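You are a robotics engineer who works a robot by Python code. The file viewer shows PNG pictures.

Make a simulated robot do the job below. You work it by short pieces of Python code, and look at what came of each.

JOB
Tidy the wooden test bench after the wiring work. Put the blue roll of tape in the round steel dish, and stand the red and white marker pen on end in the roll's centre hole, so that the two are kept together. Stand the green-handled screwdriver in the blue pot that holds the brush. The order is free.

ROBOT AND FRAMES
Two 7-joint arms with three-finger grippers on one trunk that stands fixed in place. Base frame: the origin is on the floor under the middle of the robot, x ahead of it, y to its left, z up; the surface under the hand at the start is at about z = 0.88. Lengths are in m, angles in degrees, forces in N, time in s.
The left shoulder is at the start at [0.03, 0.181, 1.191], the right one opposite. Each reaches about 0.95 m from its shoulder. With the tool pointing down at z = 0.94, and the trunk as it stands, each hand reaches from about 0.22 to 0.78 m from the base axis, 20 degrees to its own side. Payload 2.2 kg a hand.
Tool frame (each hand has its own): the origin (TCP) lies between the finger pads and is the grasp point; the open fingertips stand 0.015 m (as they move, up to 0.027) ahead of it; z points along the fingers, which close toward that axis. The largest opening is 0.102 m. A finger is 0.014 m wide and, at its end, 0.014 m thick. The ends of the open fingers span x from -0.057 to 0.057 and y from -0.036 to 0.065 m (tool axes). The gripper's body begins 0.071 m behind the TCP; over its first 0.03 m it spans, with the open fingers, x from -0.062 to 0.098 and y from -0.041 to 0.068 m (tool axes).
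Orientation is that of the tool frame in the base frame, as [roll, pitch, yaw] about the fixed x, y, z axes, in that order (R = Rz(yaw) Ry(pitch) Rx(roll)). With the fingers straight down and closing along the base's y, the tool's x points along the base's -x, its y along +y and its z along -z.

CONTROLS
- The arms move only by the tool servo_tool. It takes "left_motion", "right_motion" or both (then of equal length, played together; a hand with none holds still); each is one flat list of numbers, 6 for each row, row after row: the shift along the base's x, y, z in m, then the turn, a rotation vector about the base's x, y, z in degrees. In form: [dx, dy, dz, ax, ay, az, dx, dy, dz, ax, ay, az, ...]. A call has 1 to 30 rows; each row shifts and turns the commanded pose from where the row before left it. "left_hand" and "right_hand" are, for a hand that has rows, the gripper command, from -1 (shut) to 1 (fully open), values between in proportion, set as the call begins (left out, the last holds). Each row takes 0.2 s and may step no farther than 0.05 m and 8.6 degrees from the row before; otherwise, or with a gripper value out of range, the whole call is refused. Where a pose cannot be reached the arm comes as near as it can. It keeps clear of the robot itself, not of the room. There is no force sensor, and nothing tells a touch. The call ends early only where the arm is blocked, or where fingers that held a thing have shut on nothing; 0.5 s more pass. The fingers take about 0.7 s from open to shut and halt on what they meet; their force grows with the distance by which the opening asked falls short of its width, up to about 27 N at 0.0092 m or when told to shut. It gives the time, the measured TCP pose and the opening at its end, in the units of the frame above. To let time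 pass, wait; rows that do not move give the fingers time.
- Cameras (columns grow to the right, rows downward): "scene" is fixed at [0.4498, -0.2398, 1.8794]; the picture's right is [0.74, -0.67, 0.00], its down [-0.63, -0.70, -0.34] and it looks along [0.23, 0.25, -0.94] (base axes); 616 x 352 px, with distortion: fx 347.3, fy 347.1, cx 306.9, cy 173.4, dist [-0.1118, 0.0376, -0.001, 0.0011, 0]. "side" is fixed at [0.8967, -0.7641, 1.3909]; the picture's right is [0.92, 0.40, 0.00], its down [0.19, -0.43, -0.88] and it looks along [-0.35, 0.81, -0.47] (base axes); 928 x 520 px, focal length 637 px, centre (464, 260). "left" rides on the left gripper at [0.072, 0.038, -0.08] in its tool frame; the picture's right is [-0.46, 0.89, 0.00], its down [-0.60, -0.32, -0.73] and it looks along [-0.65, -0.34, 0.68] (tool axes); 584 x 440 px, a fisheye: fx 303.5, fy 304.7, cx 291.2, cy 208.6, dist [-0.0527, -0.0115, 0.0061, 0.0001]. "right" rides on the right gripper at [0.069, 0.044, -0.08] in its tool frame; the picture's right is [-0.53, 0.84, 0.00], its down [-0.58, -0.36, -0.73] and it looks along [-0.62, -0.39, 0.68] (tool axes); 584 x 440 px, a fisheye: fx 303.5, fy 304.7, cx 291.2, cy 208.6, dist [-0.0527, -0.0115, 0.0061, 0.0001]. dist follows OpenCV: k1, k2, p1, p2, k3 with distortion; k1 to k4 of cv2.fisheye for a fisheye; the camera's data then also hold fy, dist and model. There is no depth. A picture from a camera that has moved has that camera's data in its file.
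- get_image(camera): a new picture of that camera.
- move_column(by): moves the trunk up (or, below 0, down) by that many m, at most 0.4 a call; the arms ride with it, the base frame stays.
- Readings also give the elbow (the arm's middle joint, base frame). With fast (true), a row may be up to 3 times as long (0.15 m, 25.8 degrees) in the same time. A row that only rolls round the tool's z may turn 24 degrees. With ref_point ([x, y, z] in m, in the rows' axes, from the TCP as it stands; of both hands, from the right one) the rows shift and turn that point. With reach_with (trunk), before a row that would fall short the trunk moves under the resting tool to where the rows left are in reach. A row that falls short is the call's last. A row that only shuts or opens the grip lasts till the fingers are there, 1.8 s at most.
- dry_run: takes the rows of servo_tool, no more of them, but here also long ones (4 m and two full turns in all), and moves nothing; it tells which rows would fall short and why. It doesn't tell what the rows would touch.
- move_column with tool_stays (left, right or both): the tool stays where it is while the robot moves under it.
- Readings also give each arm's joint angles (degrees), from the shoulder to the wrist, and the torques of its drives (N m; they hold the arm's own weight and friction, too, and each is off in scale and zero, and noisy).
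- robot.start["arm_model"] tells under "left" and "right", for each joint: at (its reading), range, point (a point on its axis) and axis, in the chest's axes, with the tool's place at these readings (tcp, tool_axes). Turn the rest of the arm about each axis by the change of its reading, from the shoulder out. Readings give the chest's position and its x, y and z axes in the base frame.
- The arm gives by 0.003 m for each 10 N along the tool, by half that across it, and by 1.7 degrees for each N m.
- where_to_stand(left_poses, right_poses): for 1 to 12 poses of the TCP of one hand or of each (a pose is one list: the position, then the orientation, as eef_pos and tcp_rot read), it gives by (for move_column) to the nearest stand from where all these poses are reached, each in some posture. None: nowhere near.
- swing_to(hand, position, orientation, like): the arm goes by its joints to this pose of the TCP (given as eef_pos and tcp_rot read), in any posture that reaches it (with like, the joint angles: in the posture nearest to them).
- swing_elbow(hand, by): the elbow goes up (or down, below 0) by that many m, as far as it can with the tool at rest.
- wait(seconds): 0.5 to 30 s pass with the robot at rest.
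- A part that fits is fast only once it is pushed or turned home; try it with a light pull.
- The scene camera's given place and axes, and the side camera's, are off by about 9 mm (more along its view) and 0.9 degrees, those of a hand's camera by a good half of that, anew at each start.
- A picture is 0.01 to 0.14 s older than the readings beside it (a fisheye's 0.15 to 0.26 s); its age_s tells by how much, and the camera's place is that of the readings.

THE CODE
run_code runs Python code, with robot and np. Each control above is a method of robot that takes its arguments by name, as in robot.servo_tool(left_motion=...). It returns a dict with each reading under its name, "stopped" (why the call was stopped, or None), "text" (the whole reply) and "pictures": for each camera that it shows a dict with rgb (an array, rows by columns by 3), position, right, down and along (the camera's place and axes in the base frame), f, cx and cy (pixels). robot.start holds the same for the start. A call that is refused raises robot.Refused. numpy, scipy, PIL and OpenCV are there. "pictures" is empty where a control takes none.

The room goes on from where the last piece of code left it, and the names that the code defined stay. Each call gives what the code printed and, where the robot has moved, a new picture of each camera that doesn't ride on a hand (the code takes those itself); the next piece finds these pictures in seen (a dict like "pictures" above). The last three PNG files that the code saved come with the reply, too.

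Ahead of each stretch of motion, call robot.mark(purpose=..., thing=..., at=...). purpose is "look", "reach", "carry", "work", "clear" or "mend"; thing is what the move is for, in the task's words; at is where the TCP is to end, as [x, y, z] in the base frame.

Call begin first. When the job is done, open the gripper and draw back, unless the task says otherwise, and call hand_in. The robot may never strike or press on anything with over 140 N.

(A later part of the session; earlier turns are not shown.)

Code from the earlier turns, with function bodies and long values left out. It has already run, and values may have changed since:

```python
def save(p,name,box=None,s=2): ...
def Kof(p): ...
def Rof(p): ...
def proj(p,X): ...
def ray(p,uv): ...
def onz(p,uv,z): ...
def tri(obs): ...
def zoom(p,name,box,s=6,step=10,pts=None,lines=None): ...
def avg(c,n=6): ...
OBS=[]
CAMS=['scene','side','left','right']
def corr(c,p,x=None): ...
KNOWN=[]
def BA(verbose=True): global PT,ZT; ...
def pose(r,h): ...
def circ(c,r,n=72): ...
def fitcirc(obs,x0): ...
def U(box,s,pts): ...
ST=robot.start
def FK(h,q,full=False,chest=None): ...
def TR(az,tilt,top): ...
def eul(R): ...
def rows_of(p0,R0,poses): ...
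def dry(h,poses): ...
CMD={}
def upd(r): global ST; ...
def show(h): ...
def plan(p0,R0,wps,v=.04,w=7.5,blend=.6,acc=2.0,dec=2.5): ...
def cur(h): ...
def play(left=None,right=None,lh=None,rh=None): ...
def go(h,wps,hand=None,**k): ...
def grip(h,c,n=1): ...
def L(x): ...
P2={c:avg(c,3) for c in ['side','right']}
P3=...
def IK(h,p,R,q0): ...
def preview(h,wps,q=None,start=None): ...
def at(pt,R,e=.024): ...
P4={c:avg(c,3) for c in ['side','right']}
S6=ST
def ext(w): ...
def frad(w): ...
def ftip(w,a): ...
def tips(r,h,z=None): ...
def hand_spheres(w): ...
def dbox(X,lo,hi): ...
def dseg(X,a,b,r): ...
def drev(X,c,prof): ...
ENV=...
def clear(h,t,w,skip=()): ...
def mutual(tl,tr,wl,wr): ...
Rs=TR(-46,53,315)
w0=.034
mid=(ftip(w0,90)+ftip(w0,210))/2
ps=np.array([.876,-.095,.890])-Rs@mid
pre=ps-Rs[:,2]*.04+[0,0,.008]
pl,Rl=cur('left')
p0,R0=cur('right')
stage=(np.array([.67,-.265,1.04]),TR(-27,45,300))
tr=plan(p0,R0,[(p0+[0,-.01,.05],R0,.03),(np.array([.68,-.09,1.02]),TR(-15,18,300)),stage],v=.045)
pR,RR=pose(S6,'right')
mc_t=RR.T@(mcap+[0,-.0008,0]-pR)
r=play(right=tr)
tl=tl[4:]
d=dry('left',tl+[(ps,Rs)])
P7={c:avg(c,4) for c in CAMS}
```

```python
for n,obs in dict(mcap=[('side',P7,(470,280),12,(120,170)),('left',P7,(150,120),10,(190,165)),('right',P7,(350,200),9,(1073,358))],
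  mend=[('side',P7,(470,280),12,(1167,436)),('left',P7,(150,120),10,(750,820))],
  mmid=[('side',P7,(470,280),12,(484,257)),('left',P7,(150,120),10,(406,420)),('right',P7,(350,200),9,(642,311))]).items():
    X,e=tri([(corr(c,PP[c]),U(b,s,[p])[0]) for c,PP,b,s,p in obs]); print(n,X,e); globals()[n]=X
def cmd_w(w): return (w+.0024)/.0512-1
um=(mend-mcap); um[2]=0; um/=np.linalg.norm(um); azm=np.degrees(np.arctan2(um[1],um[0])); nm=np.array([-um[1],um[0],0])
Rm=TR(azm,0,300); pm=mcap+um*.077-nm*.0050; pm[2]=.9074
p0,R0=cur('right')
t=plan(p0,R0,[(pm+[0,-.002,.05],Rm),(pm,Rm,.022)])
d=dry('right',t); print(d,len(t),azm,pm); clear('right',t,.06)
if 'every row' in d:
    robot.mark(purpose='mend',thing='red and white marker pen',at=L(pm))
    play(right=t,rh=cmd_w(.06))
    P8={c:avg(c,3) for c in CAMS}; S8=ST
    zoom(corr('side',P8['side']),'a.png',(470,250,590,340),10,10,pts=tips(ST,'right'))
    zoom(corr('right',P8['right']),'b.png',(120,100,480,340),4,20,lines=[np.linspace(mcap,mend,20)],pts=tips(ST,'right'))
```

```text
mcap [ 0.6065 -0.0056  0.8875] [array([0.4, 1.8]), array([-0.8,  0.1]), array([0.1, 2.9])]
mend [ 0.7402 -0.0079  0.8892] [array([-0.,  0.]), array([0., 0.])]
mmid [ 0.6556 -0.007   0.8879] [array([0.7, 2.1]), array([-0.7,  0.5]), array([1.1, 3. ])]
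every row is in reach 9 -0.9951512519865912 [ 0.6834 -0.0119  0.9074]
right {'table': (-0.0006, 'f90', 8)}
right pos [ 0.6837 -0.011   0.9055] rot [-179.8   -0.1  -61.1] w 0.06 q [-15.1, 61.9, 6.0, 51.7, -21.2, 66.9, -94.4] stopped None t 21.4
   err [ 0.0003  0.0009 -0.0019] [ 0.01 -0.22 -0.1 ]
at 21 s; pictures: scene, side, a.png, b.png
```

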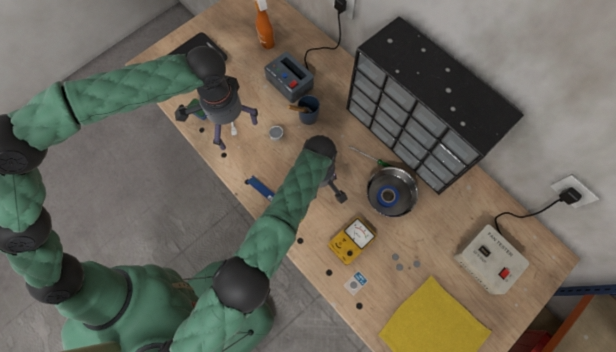

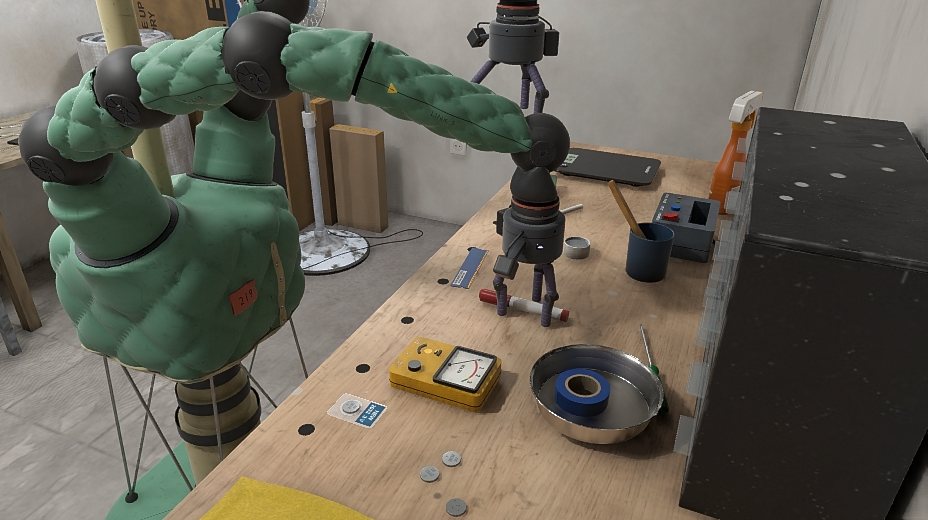

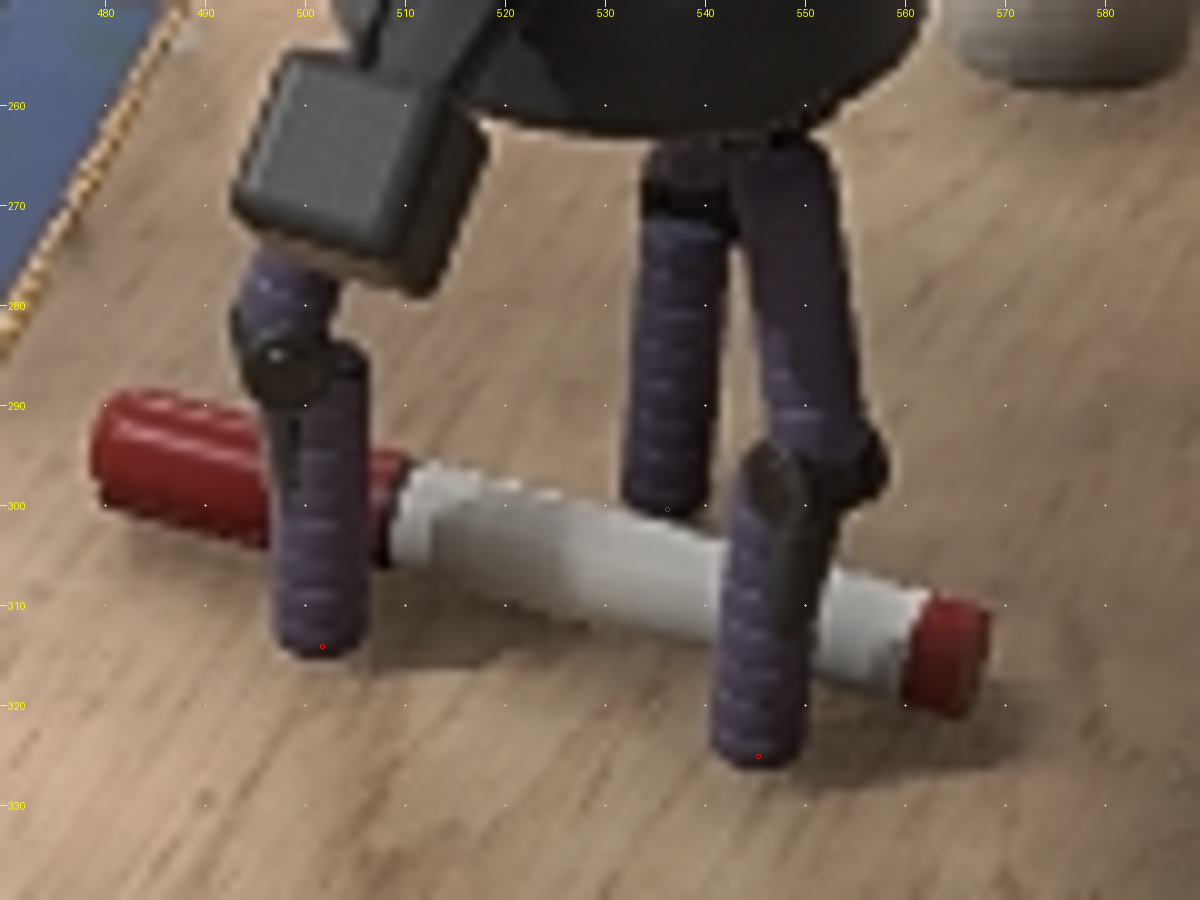

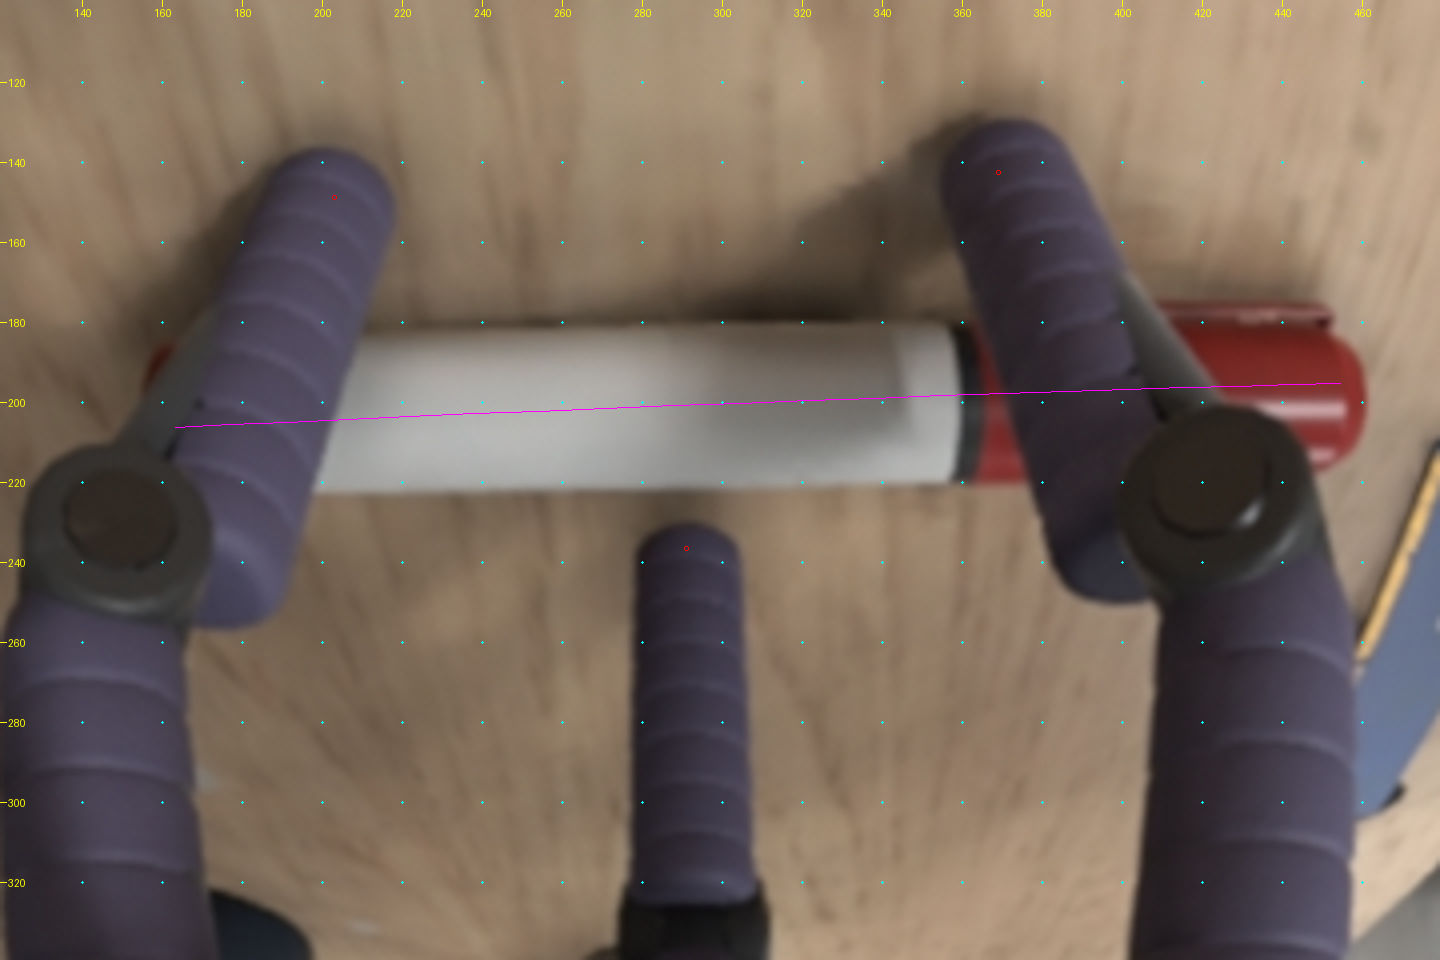

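```python
print(ST['right_joint torques'])
p,R=cur('right')
play(right=[(p+[0,0,.001],R)]*4,rh=-1)
print(ST['right_joint torques'])
P9={c:avg(c,3) for c in CAMS}; S9=ST
zoom(corr('side',P9['side']),'a.png',(470,250,590,340),10,10,pts=tips(ST,'right'))
zoom(corr('right',P9['right']),'b.png',(120,100,480,340),4,20,lines=[np.linspace(mcap,mend,20)],pts=tips(ST,'right'))
```

```text
[-8.26, -26.85, -15.18, -8.53, -0.05, -0.06, 0.07]
right pos [ 0.683  -0.0108  0.9077] rot [-179.9   -0.1  -61.1] w 0.0232 q [-15.1, 62.0, 5.9, 51.6, -21.2, 67.2, -94.4] stopped None t 22.5
   err [-0.0004  0.0011 -0.0007] [-0.04 -0.14 -0.1 ]
[-7.78, -24.84, -14.24, -7.42, -0.16, 0.08, -0.03]
at 23 s; pictures: scene, side, a.png, b.png
```

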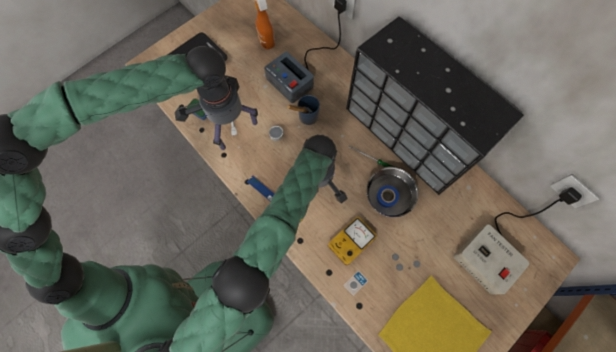

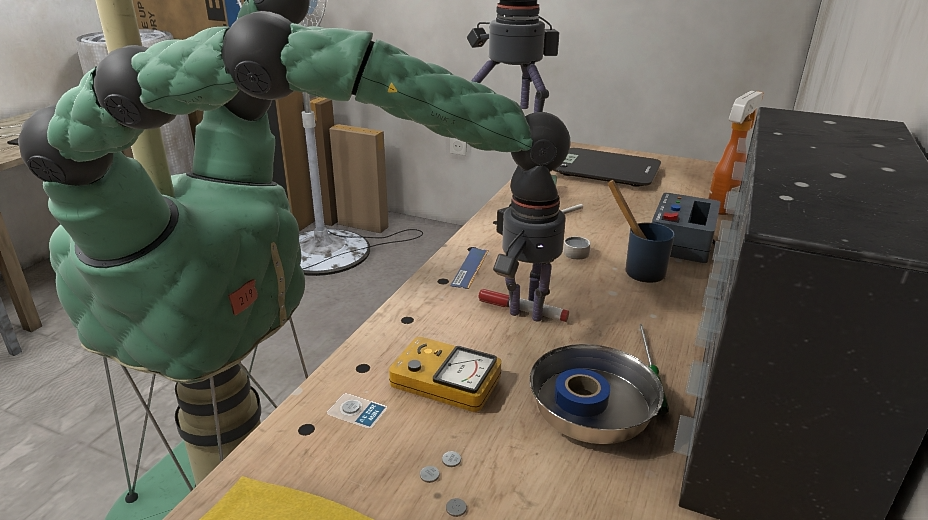

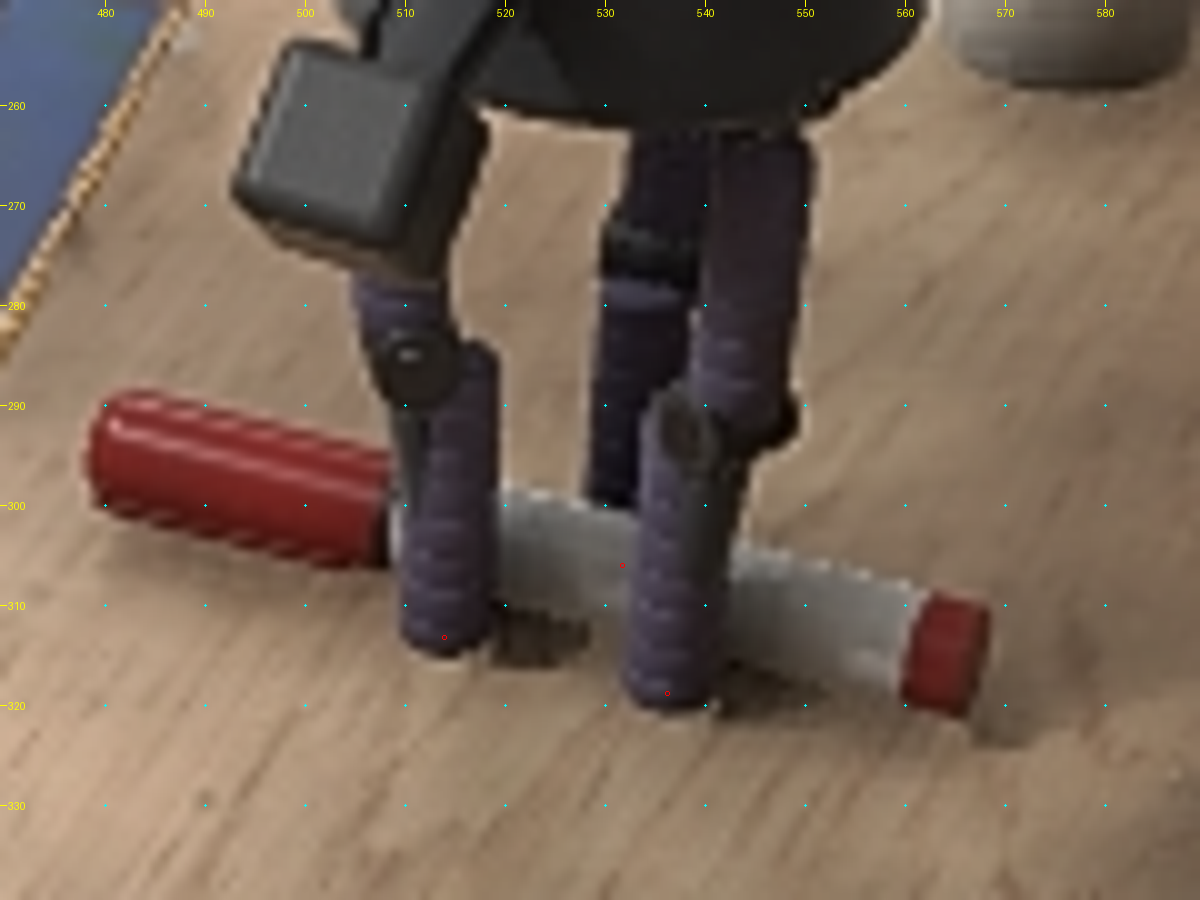

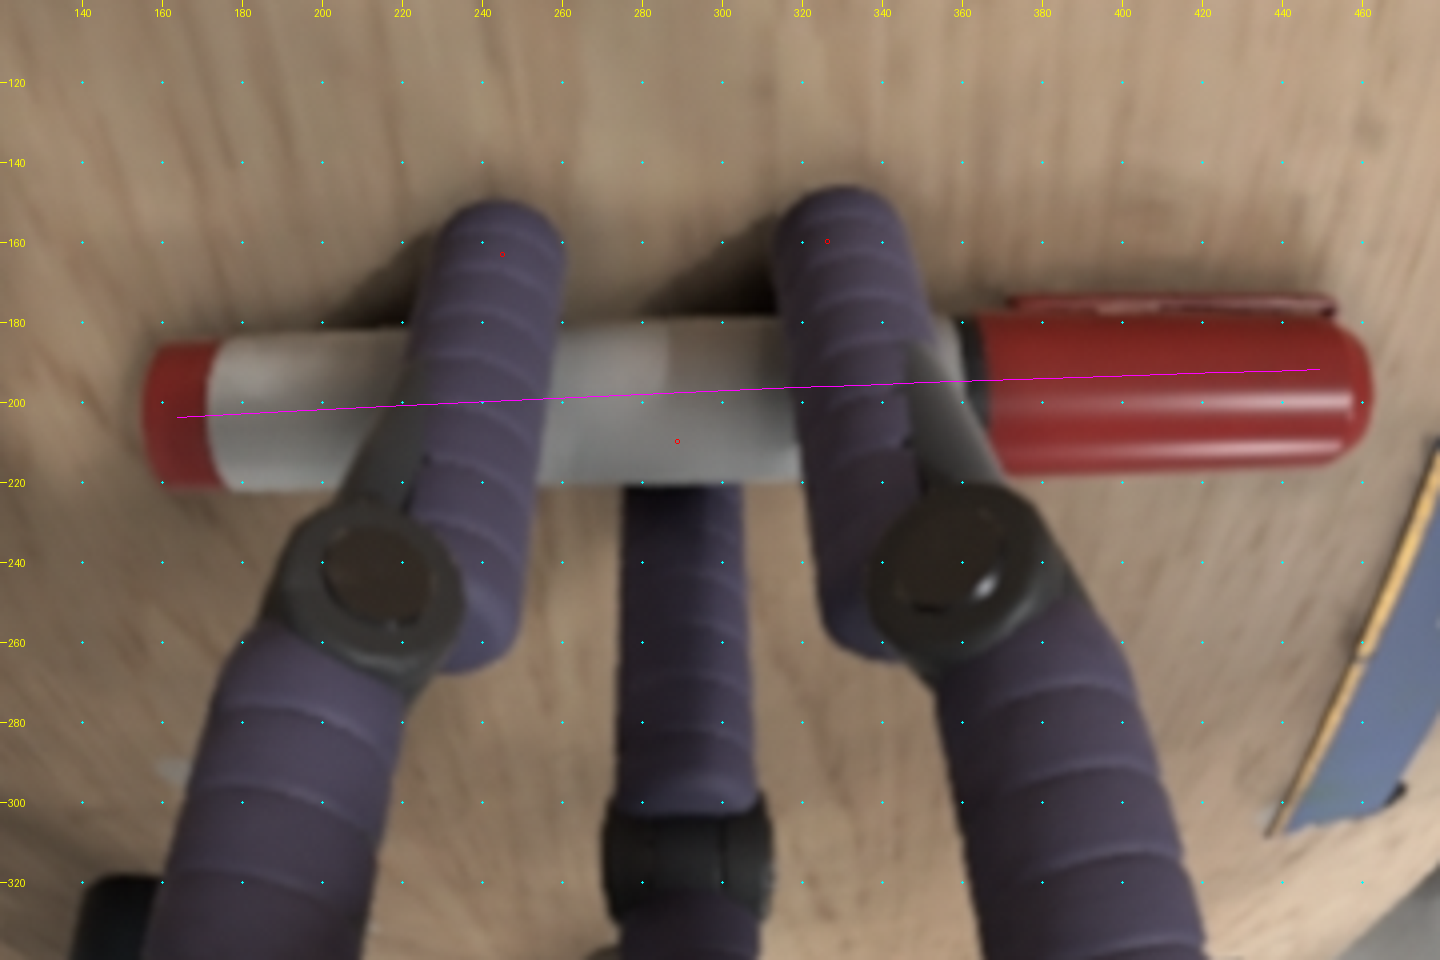

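```python
robot.mark(purpose='carry',thing='red and white marker pen',at=L(stage[0]))
p,R=cur('right')
go('right',[(p+[0,-.003,.028],R)],v=.016,acc=1.5,dec=1.5)
P10={c:avg(c,3) for c in ['right','side']}; S10=ST
zoom(corr('right',P10['right']),'b.png',(120,100,480,340),4,20,pts=tips(ST,'right'))
def redstat(p):
    a=p['rgb']; m=(a[...,0]>2.0*a[...,1])&(a[...,0]>40); o=[]
    for u0,u1 in((140,185),(375,470)):
        v,u=np.nonzero(m[150:260,u0:u1]); o+=[u.mean()+u0,v.mean()+150,len(u)]
    return np.round(o,1)
print(redstat(P9['right']),redstat(P10['right']))
```

```text
right pos [ 0.6835 -0.014   0.9336] rot [179.8  -0.1 -61. ] w 0.0231 q [-15.6, 60.5, 5.0, 51.4, -20.8, 69.8, -94.9] stopped None t 23.7
   err [ 0.0001  0.0009 -0.0028] [-0.18  0.13 -0.01]
[ 164.2  203.3  484.   412.4  194.1 2476. ] [ 164.1  203.5  473.   412.6  194.3 2441. ]
at 24 s; pictures: scene, side, b.png
```

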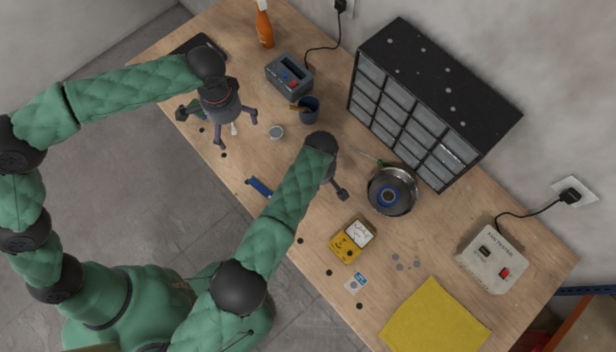

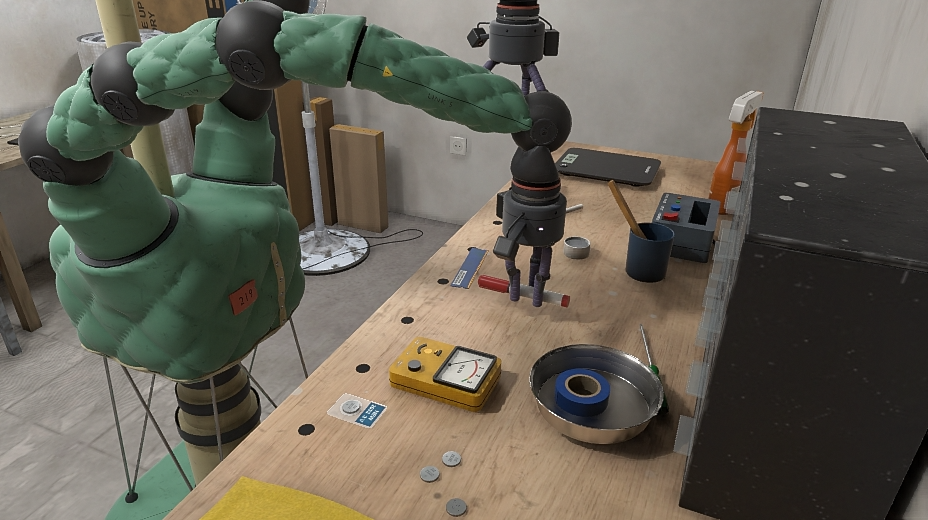

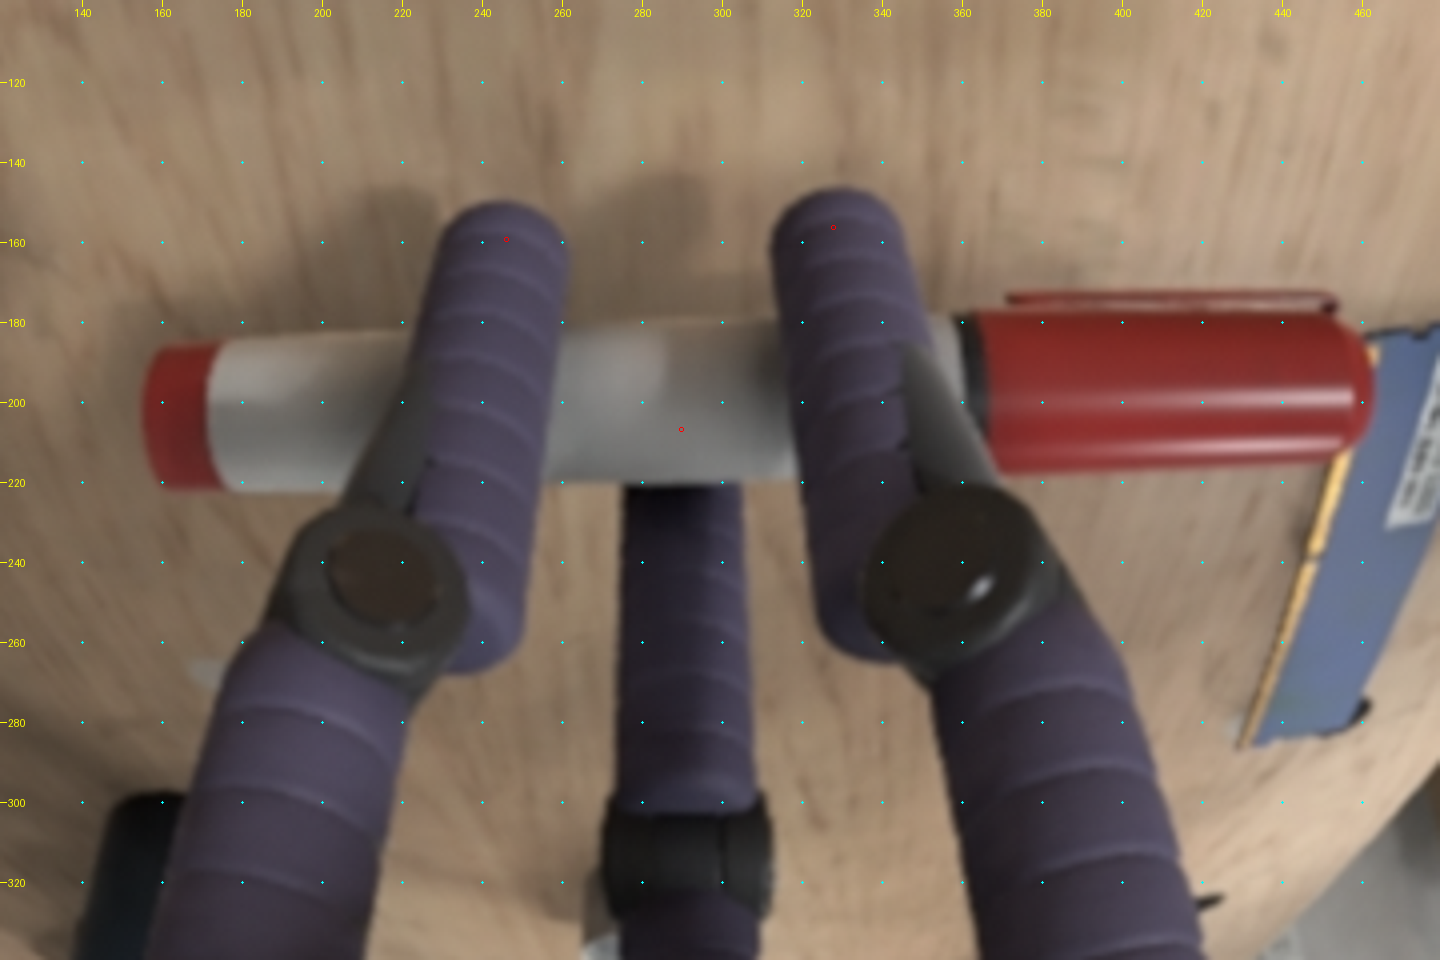

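```python
def avg(c,n=3):
    ps=[]
    for i in range(n):
        r=robot.get_image(camera=c); ps.append(r['pictures'][c])
    if 'left_eef_pos' in r: upd(r)
    p=dict(ps[-1]); p['rgb']=np.mean([q['rgb'] for q in ps[1:]],0); return p
stage=(np.array([.675,-.26,1.025]),TR(-28,45,300))
p0,R0=cur('right')
tr=plan(p0,R0,[(np.array([.683,-.09,.995]),TR(-15,14,300)),stage],v=.034)
clear('right',tr,.024)
r=play(right=tr)
P11={c:avg(c,3) for c in ['side','right']}; S11=ST
print(redstat(P10['right']),redstat(P11['right'])); show('right')
zoom(corr('right',P11['right']),'b.png',(120,100,480,340),4,20,pts=tips(ST,'right'))
```

```text
right {'table': (0.0308, 'f90', 0)}
right pos [ 0.6757 -0.2608  1.0218] rot [-139.3  -20.6  -95.5] w 0.0231 q [-3.4, 15.8, 29.8, 84.5, -85.9, 36.0, -27.6] stopped None t 26.8
   err [ 0.0007 -0.0008 -0.0032] [0.12 0.17 0.22]
[ 164.1  203.5  473.   412.6  194.3 2441. ] [ 164.   204.4  438.   416.4  196.2 3146. ]
right pos [ 0.6757 -0.2608  1.0218] rot [-139.3  -20.6  -95.5] w 0.0231 q [-3.4, 15.8, 29.8, 84.5, -85.9, 36.0, -27.6] stopped None t 26.8
   err [ 0.0007 -0.0008 -0.0032] [0.12 0.17 0.22]
at 27 s; pictures: scene, side, b.png
```

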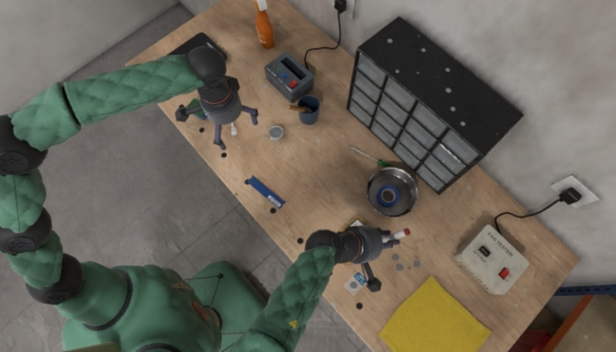

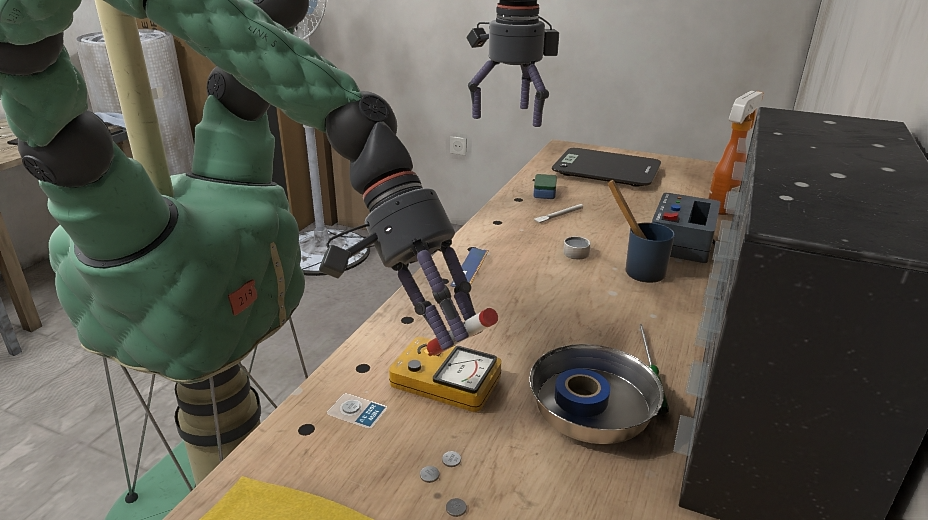

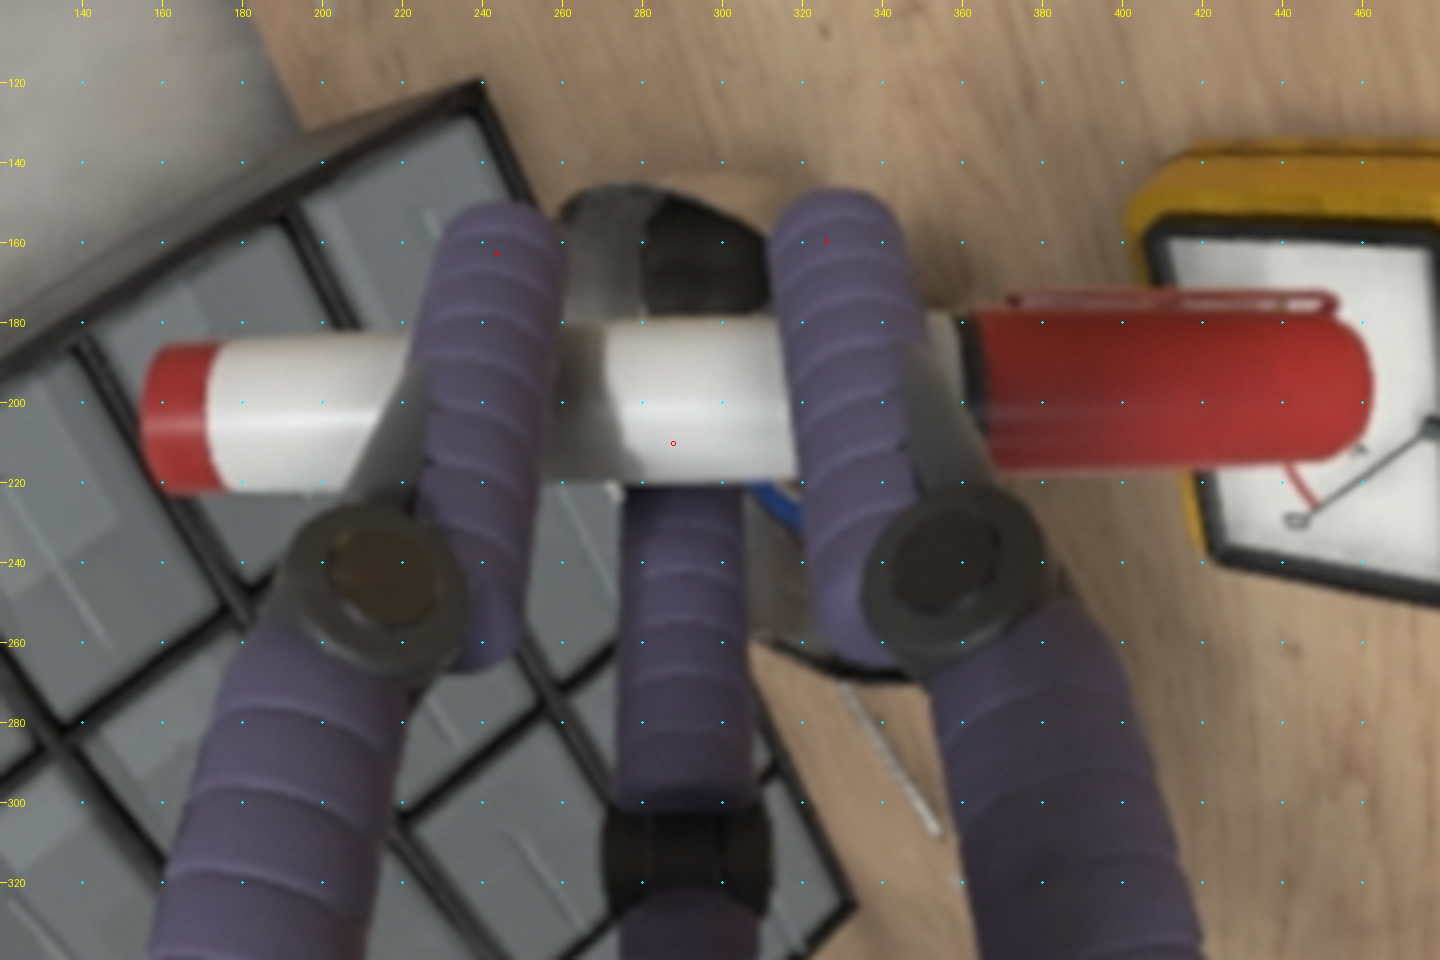

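```python
CMD['right']=(CMD['right'][0]+[0,0,-.003],CMD['right'][1])
pl,Rl=cur('left'); tl=plan(pl,Rl,[(pre,Rs)],w=8.2)
d=dry('left',tl+[(ps,Rs)]); print(d); mutual(tl,[cur('right')],.06,.024)
if 'every row' in d:
    robot.mark(purpose='reach',thing='green-handled screwdriver',at=L(ps))
    play(left=tl,lh=cmd_w(.030))
    P12={c:avg(c,5) for c in CAMS}; S12=ST; show('left')
    zoom(corr('side',P12['side']),'a.png',(540,240,730,440),6,20,pts=tips(ST,'left'))
    zoom(corr('left',P12['left']),'b.png',(0,0,584,440),2,40,pts=list(tips(ST,'left'))+list(PT.values()),lines=[circ((.8176,-.179,.9235),.075)])
    zoom(corr('right',P12['right']),'c.png',(120,100,480,340),4,20)
```

```text
every row is in reach
hands [0.29 0.28 0.26 0.25 0.24 0.22 0.21 0.21 0.19 0.17 0.15 0.14 0.14 0.13 0.13]
left pos [ 0.8421 -0.062   0.9472] rot [-137.1  -34.4 -104.7] w 0.03 q [-8.7, 67.9, 7.0, 42.1, 31.0, 28.3, 68.2] stopped None t 30.5
   err [ 0.0005  0.002  -0.0007] [0.04 0.23 0.1 ]
left pos [ 0.8421 -0.062   0.9472] rot [-137.1  -34.4 -104.7] w 0.03 q [-8.7, 67.9, 7.0, 42.1, 31.0, 28.3, 68.2] stopped None t 30.5
   err [ 0.0005  0.002  -0.0007] [0.04 0.23 0.1 ]
at 30 s; pictures: scene, side, a.png, b.png, c.png
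```

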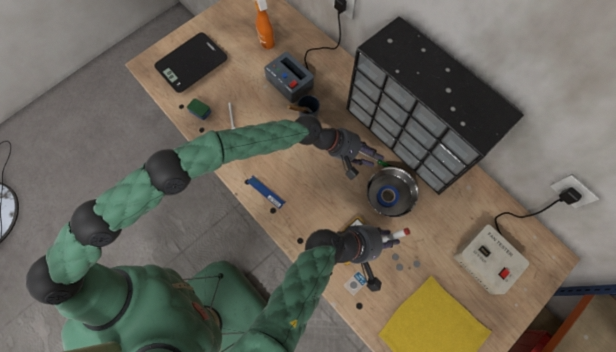

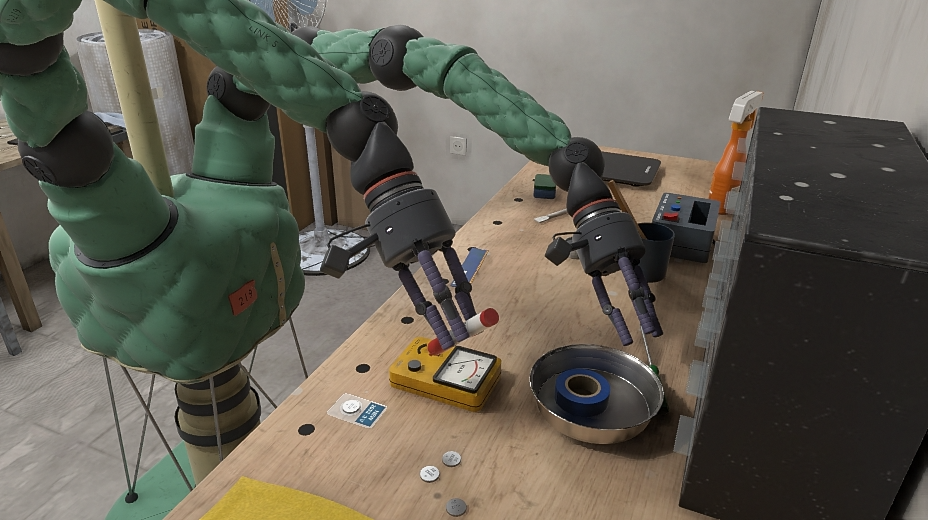

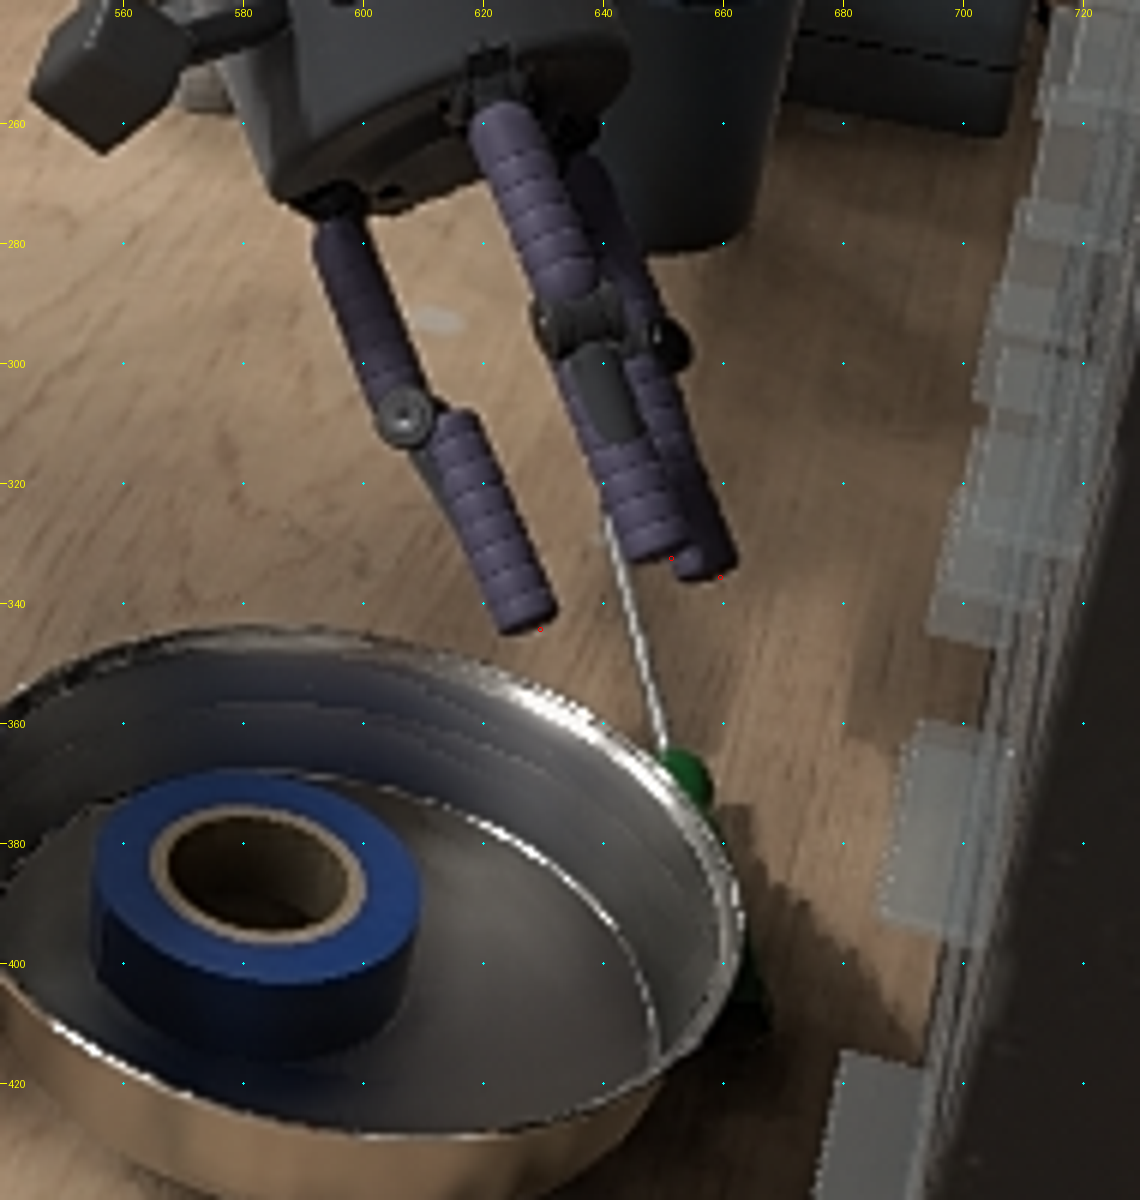

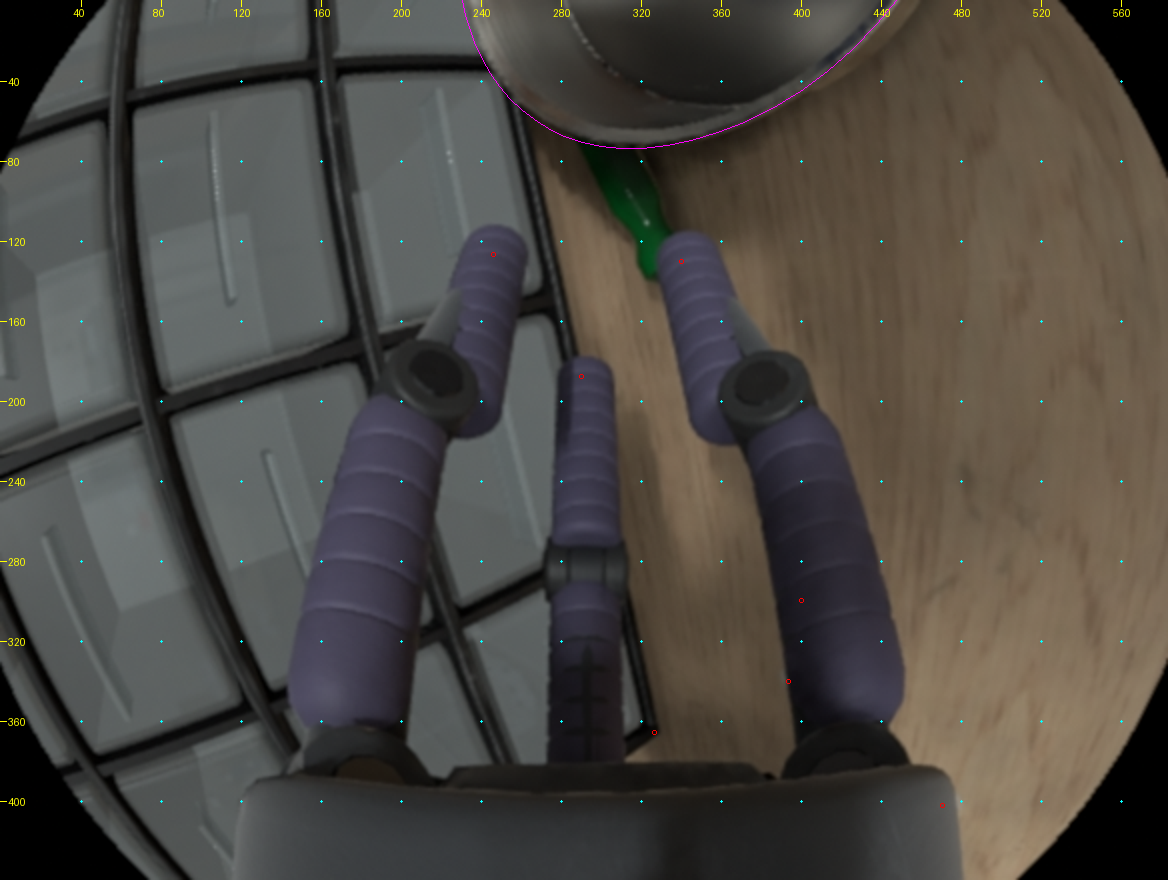

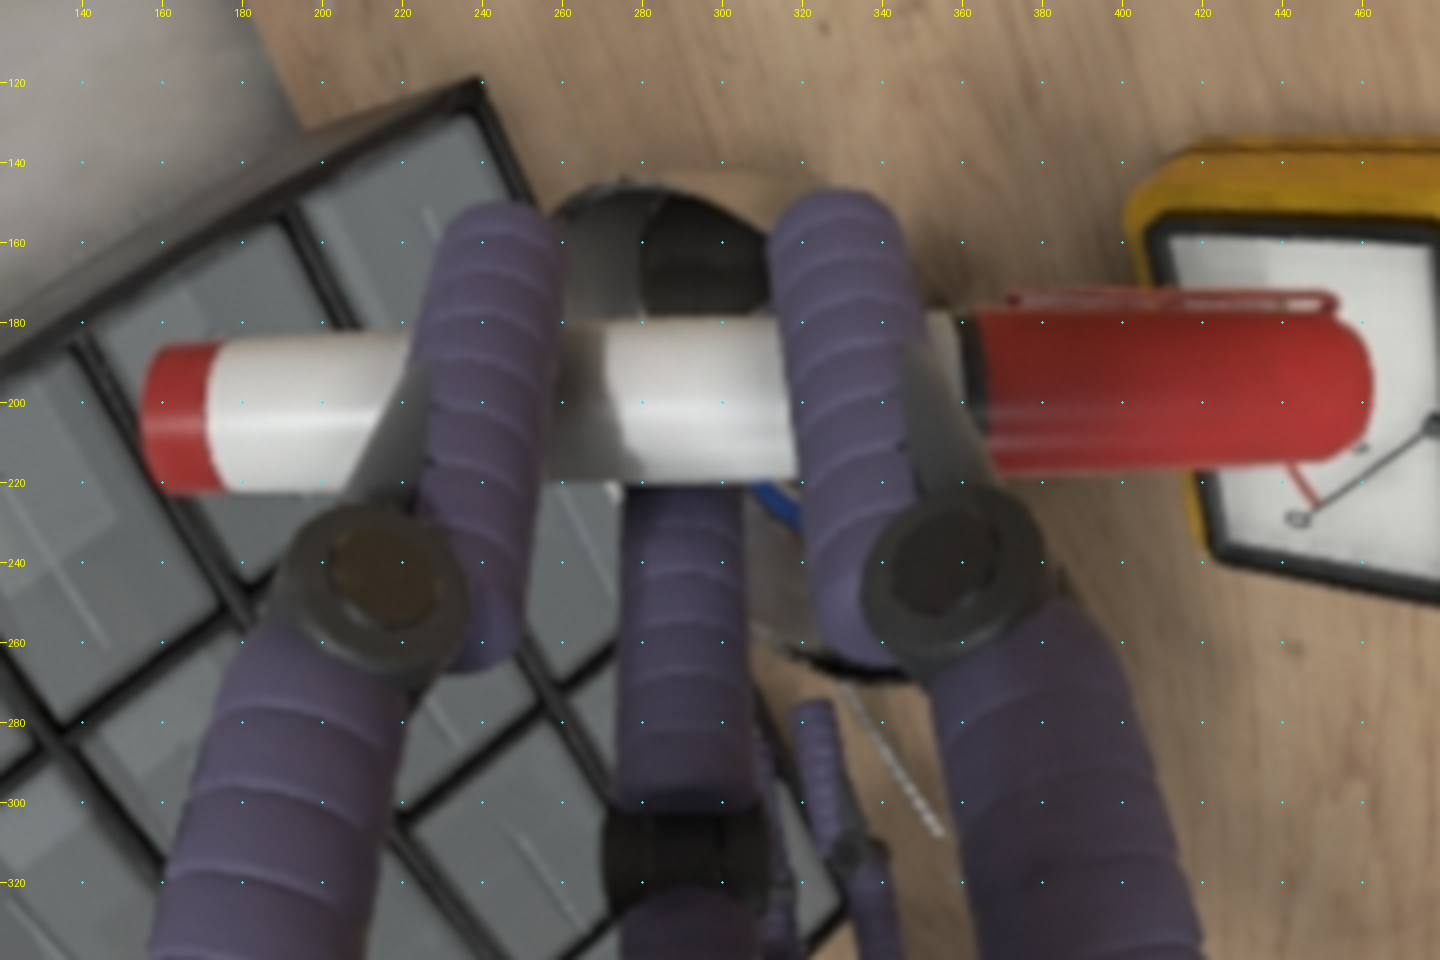

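```python
KNOWN+= [('side',P12['side'],X,np.array(uv),.6) for X,uv in zip(tips(S12,'left'),[(627.7,343.3),(657.5,334.7),(649.5,331.7)])]
KNOWN+= [('side',P8['side'],X,np.array(uv),.6) for X,uv in zip(tips(S8,'right'),[(501.7,314.4),(536.1,300.6),(545.2,325.5)])]
KNOWN+= [('left',P12['left'],X,np.array(uv),1.2) for X,uv in zip(tips(S12,'left'),[(343.5,128.5),(292,185.5),(247,126)])]
KNOWN+= [('right',P8['right'],X,np.array(uv),1.2) for X,uv in zip(tips(S8,'right'),[(370.8,142),(291.5,236.5),(200.8,149)])]
OBS.append(('left',P12['left'],dict(cabL=(329,366))))
OBS.append(('right',P12['right'],dict(cabL=(334,326.3),tip=(355,308.5),cabR=(239.3,118))))
OBS.append(('right',P4['right'],dict(cabL=(549.5,223.3),tip=(543.5,186.3),s2=(558,186.2))))
BA()
A=np.array([.8705,-.0835,.8893]); us=np.array([.3,-.954,0])
pc=corr('left',P12['left']); pc2=dict(pc); pc2['rgb']=255*(pc['rgb']/255)**.6
zoom(pc2,'a.png',(270,60,370,160),11,10,pts=[A+us*s for s in np.arange(-.01,.06,.01)])
pc=corr('side',P12['side']); pc2=dict(pc); pc2['rgb']=255*(pc['rgb']/255)**.6
zoom(pc2,'b.png',(610,315,690,425),11,10,pts=[A+us*s for s in np.arange(-.1,.08,.01)]+list(tips(S12,'left')))
pc=corr('left',P7['left']); pc2=dict(pc); pc2['rgb']=255*(pc['rgb']/255)**.6
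zoom(pc2,'c.png',(200,220,285,285),14,10,pts=[A+us*s for s in np.arange(-.1,.08,.01)])
```

```text
scene rms 0.31 {'tip': [-0.8, -1.1]}
side rms 0.25 {'mb': [0.9, 0.0]}
left rms 0.47 {'tip': [-0.7, 1.7], 'cabL': [-0.0, -1.0]}
right rms 0.36 {'mb': [0.2, -1.3]}
right rms 0.35 {}
left rms 0.27 {}
left rms 0.35 {}
right rms 0.55 {'tip': [-0.3, 1.2]}
right rms 0.36 {}
known side [-0.4  0.9]
known side [-0.4 -0.6]
known side [ 1.4 -0.3]
known side [-0.1  0.3]
known side [-0.5 -0.1]
known side [0.5 0.2]
known side [0.8 0.3]
known side [0.9 0.3]
known side [0.7 0.2]
known side [-0.2 -0.8]
known side [-0.2 -0.8]
known side [-0.3 -1. ]
known left [-0.7  0.1]
known left [0.1 1.4]
known left [ 0.6 -0.8]
known right [-0.2  0.3]
known right [0.2 0.2]
known right [ 2.3 -0.5]
ZT 0.8805703778422957 0.00041401594032765737
scene [-0.0023 -0.002   0.0077] [ 0.1398 -0.5615 -0.1611]
side [ 0.0091  0.0036 -0.0006] [-0.4232  0.3383 -0.4764]
left [-0.0012  0.0032  0.0016] [-0.085  -0.0874  0.0018]
right [ 0.0013 -0.0084  0.0042] [0.2786 0.2033 0.194 ]
brush [0.7461 0.1799 1.0253] [0.0006 0.0006 0.0006]
c1 [ 0.701  -0.3153  0.8832] [0.0006 0.0006 0.0008]
c2 [ 0.6891 -0.3434  0.8829] [0.0006 0.0006 0.0008]
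c3 [ 0.7312 -0.3706  0.8834] [0.0007 0.0006 0.0007]
cabL [0.9285 0.1188 0.8821] [0.0008 0.0009 0.0007]
cabR [ 0.9331 -0.2793  0.8791] [0.0025 0.0007 0.0018]
dish [ 0.8191 -0.1804  0.8934] [0.0007 0.0015 0.0015]
hB [0.5329 0.259  0.8806] [0.0011 0.0016 0.0006]
hD [0.5329 0.02   0.8806] [0.0005 0.0005 0.0004]
hF [ 0.5341 -0.2203  0.8806] [0.0005 0.0005 0.0004]
hG [ 0.5344 -0.3408  0.8806] [0.0006 0.0006 0.0005]
knob [ 0.6086 -0.2214  0.9118] [0.0006 0.0006 0.0007]
mb [0.6338 0.0644 0.8902] [0.0007 0.0008 0.0008]
pot [0.8197 0.1798 0.9551] [0.0007 0.0009 0.0008]
s1 [0.7841 0.0954 0.8805] [0.0006 0.0007 0.0005]
s2 [0.8517 0.0562 0.8806] [0.0005 0.0007 0.0005]
s3 [0.7715 0.1737 0.8805] [0.0007 0.0009 0.0005]
s4 [0.5847 0.2482 0.8806] [0.0007 0.0007 0.0006]
tape [ 0.5178 -0.1035  0.8989] [0.0005 0.0006 0.0008]
tin [0.699  0.1995 0.9018] [0.0007 0.0007 0.0009]
tip [0.8405 0.0159 0.8878] [0.0006 0.0007 0.0006]
at 30 s; pictures: a.png, b.png, c.png
```

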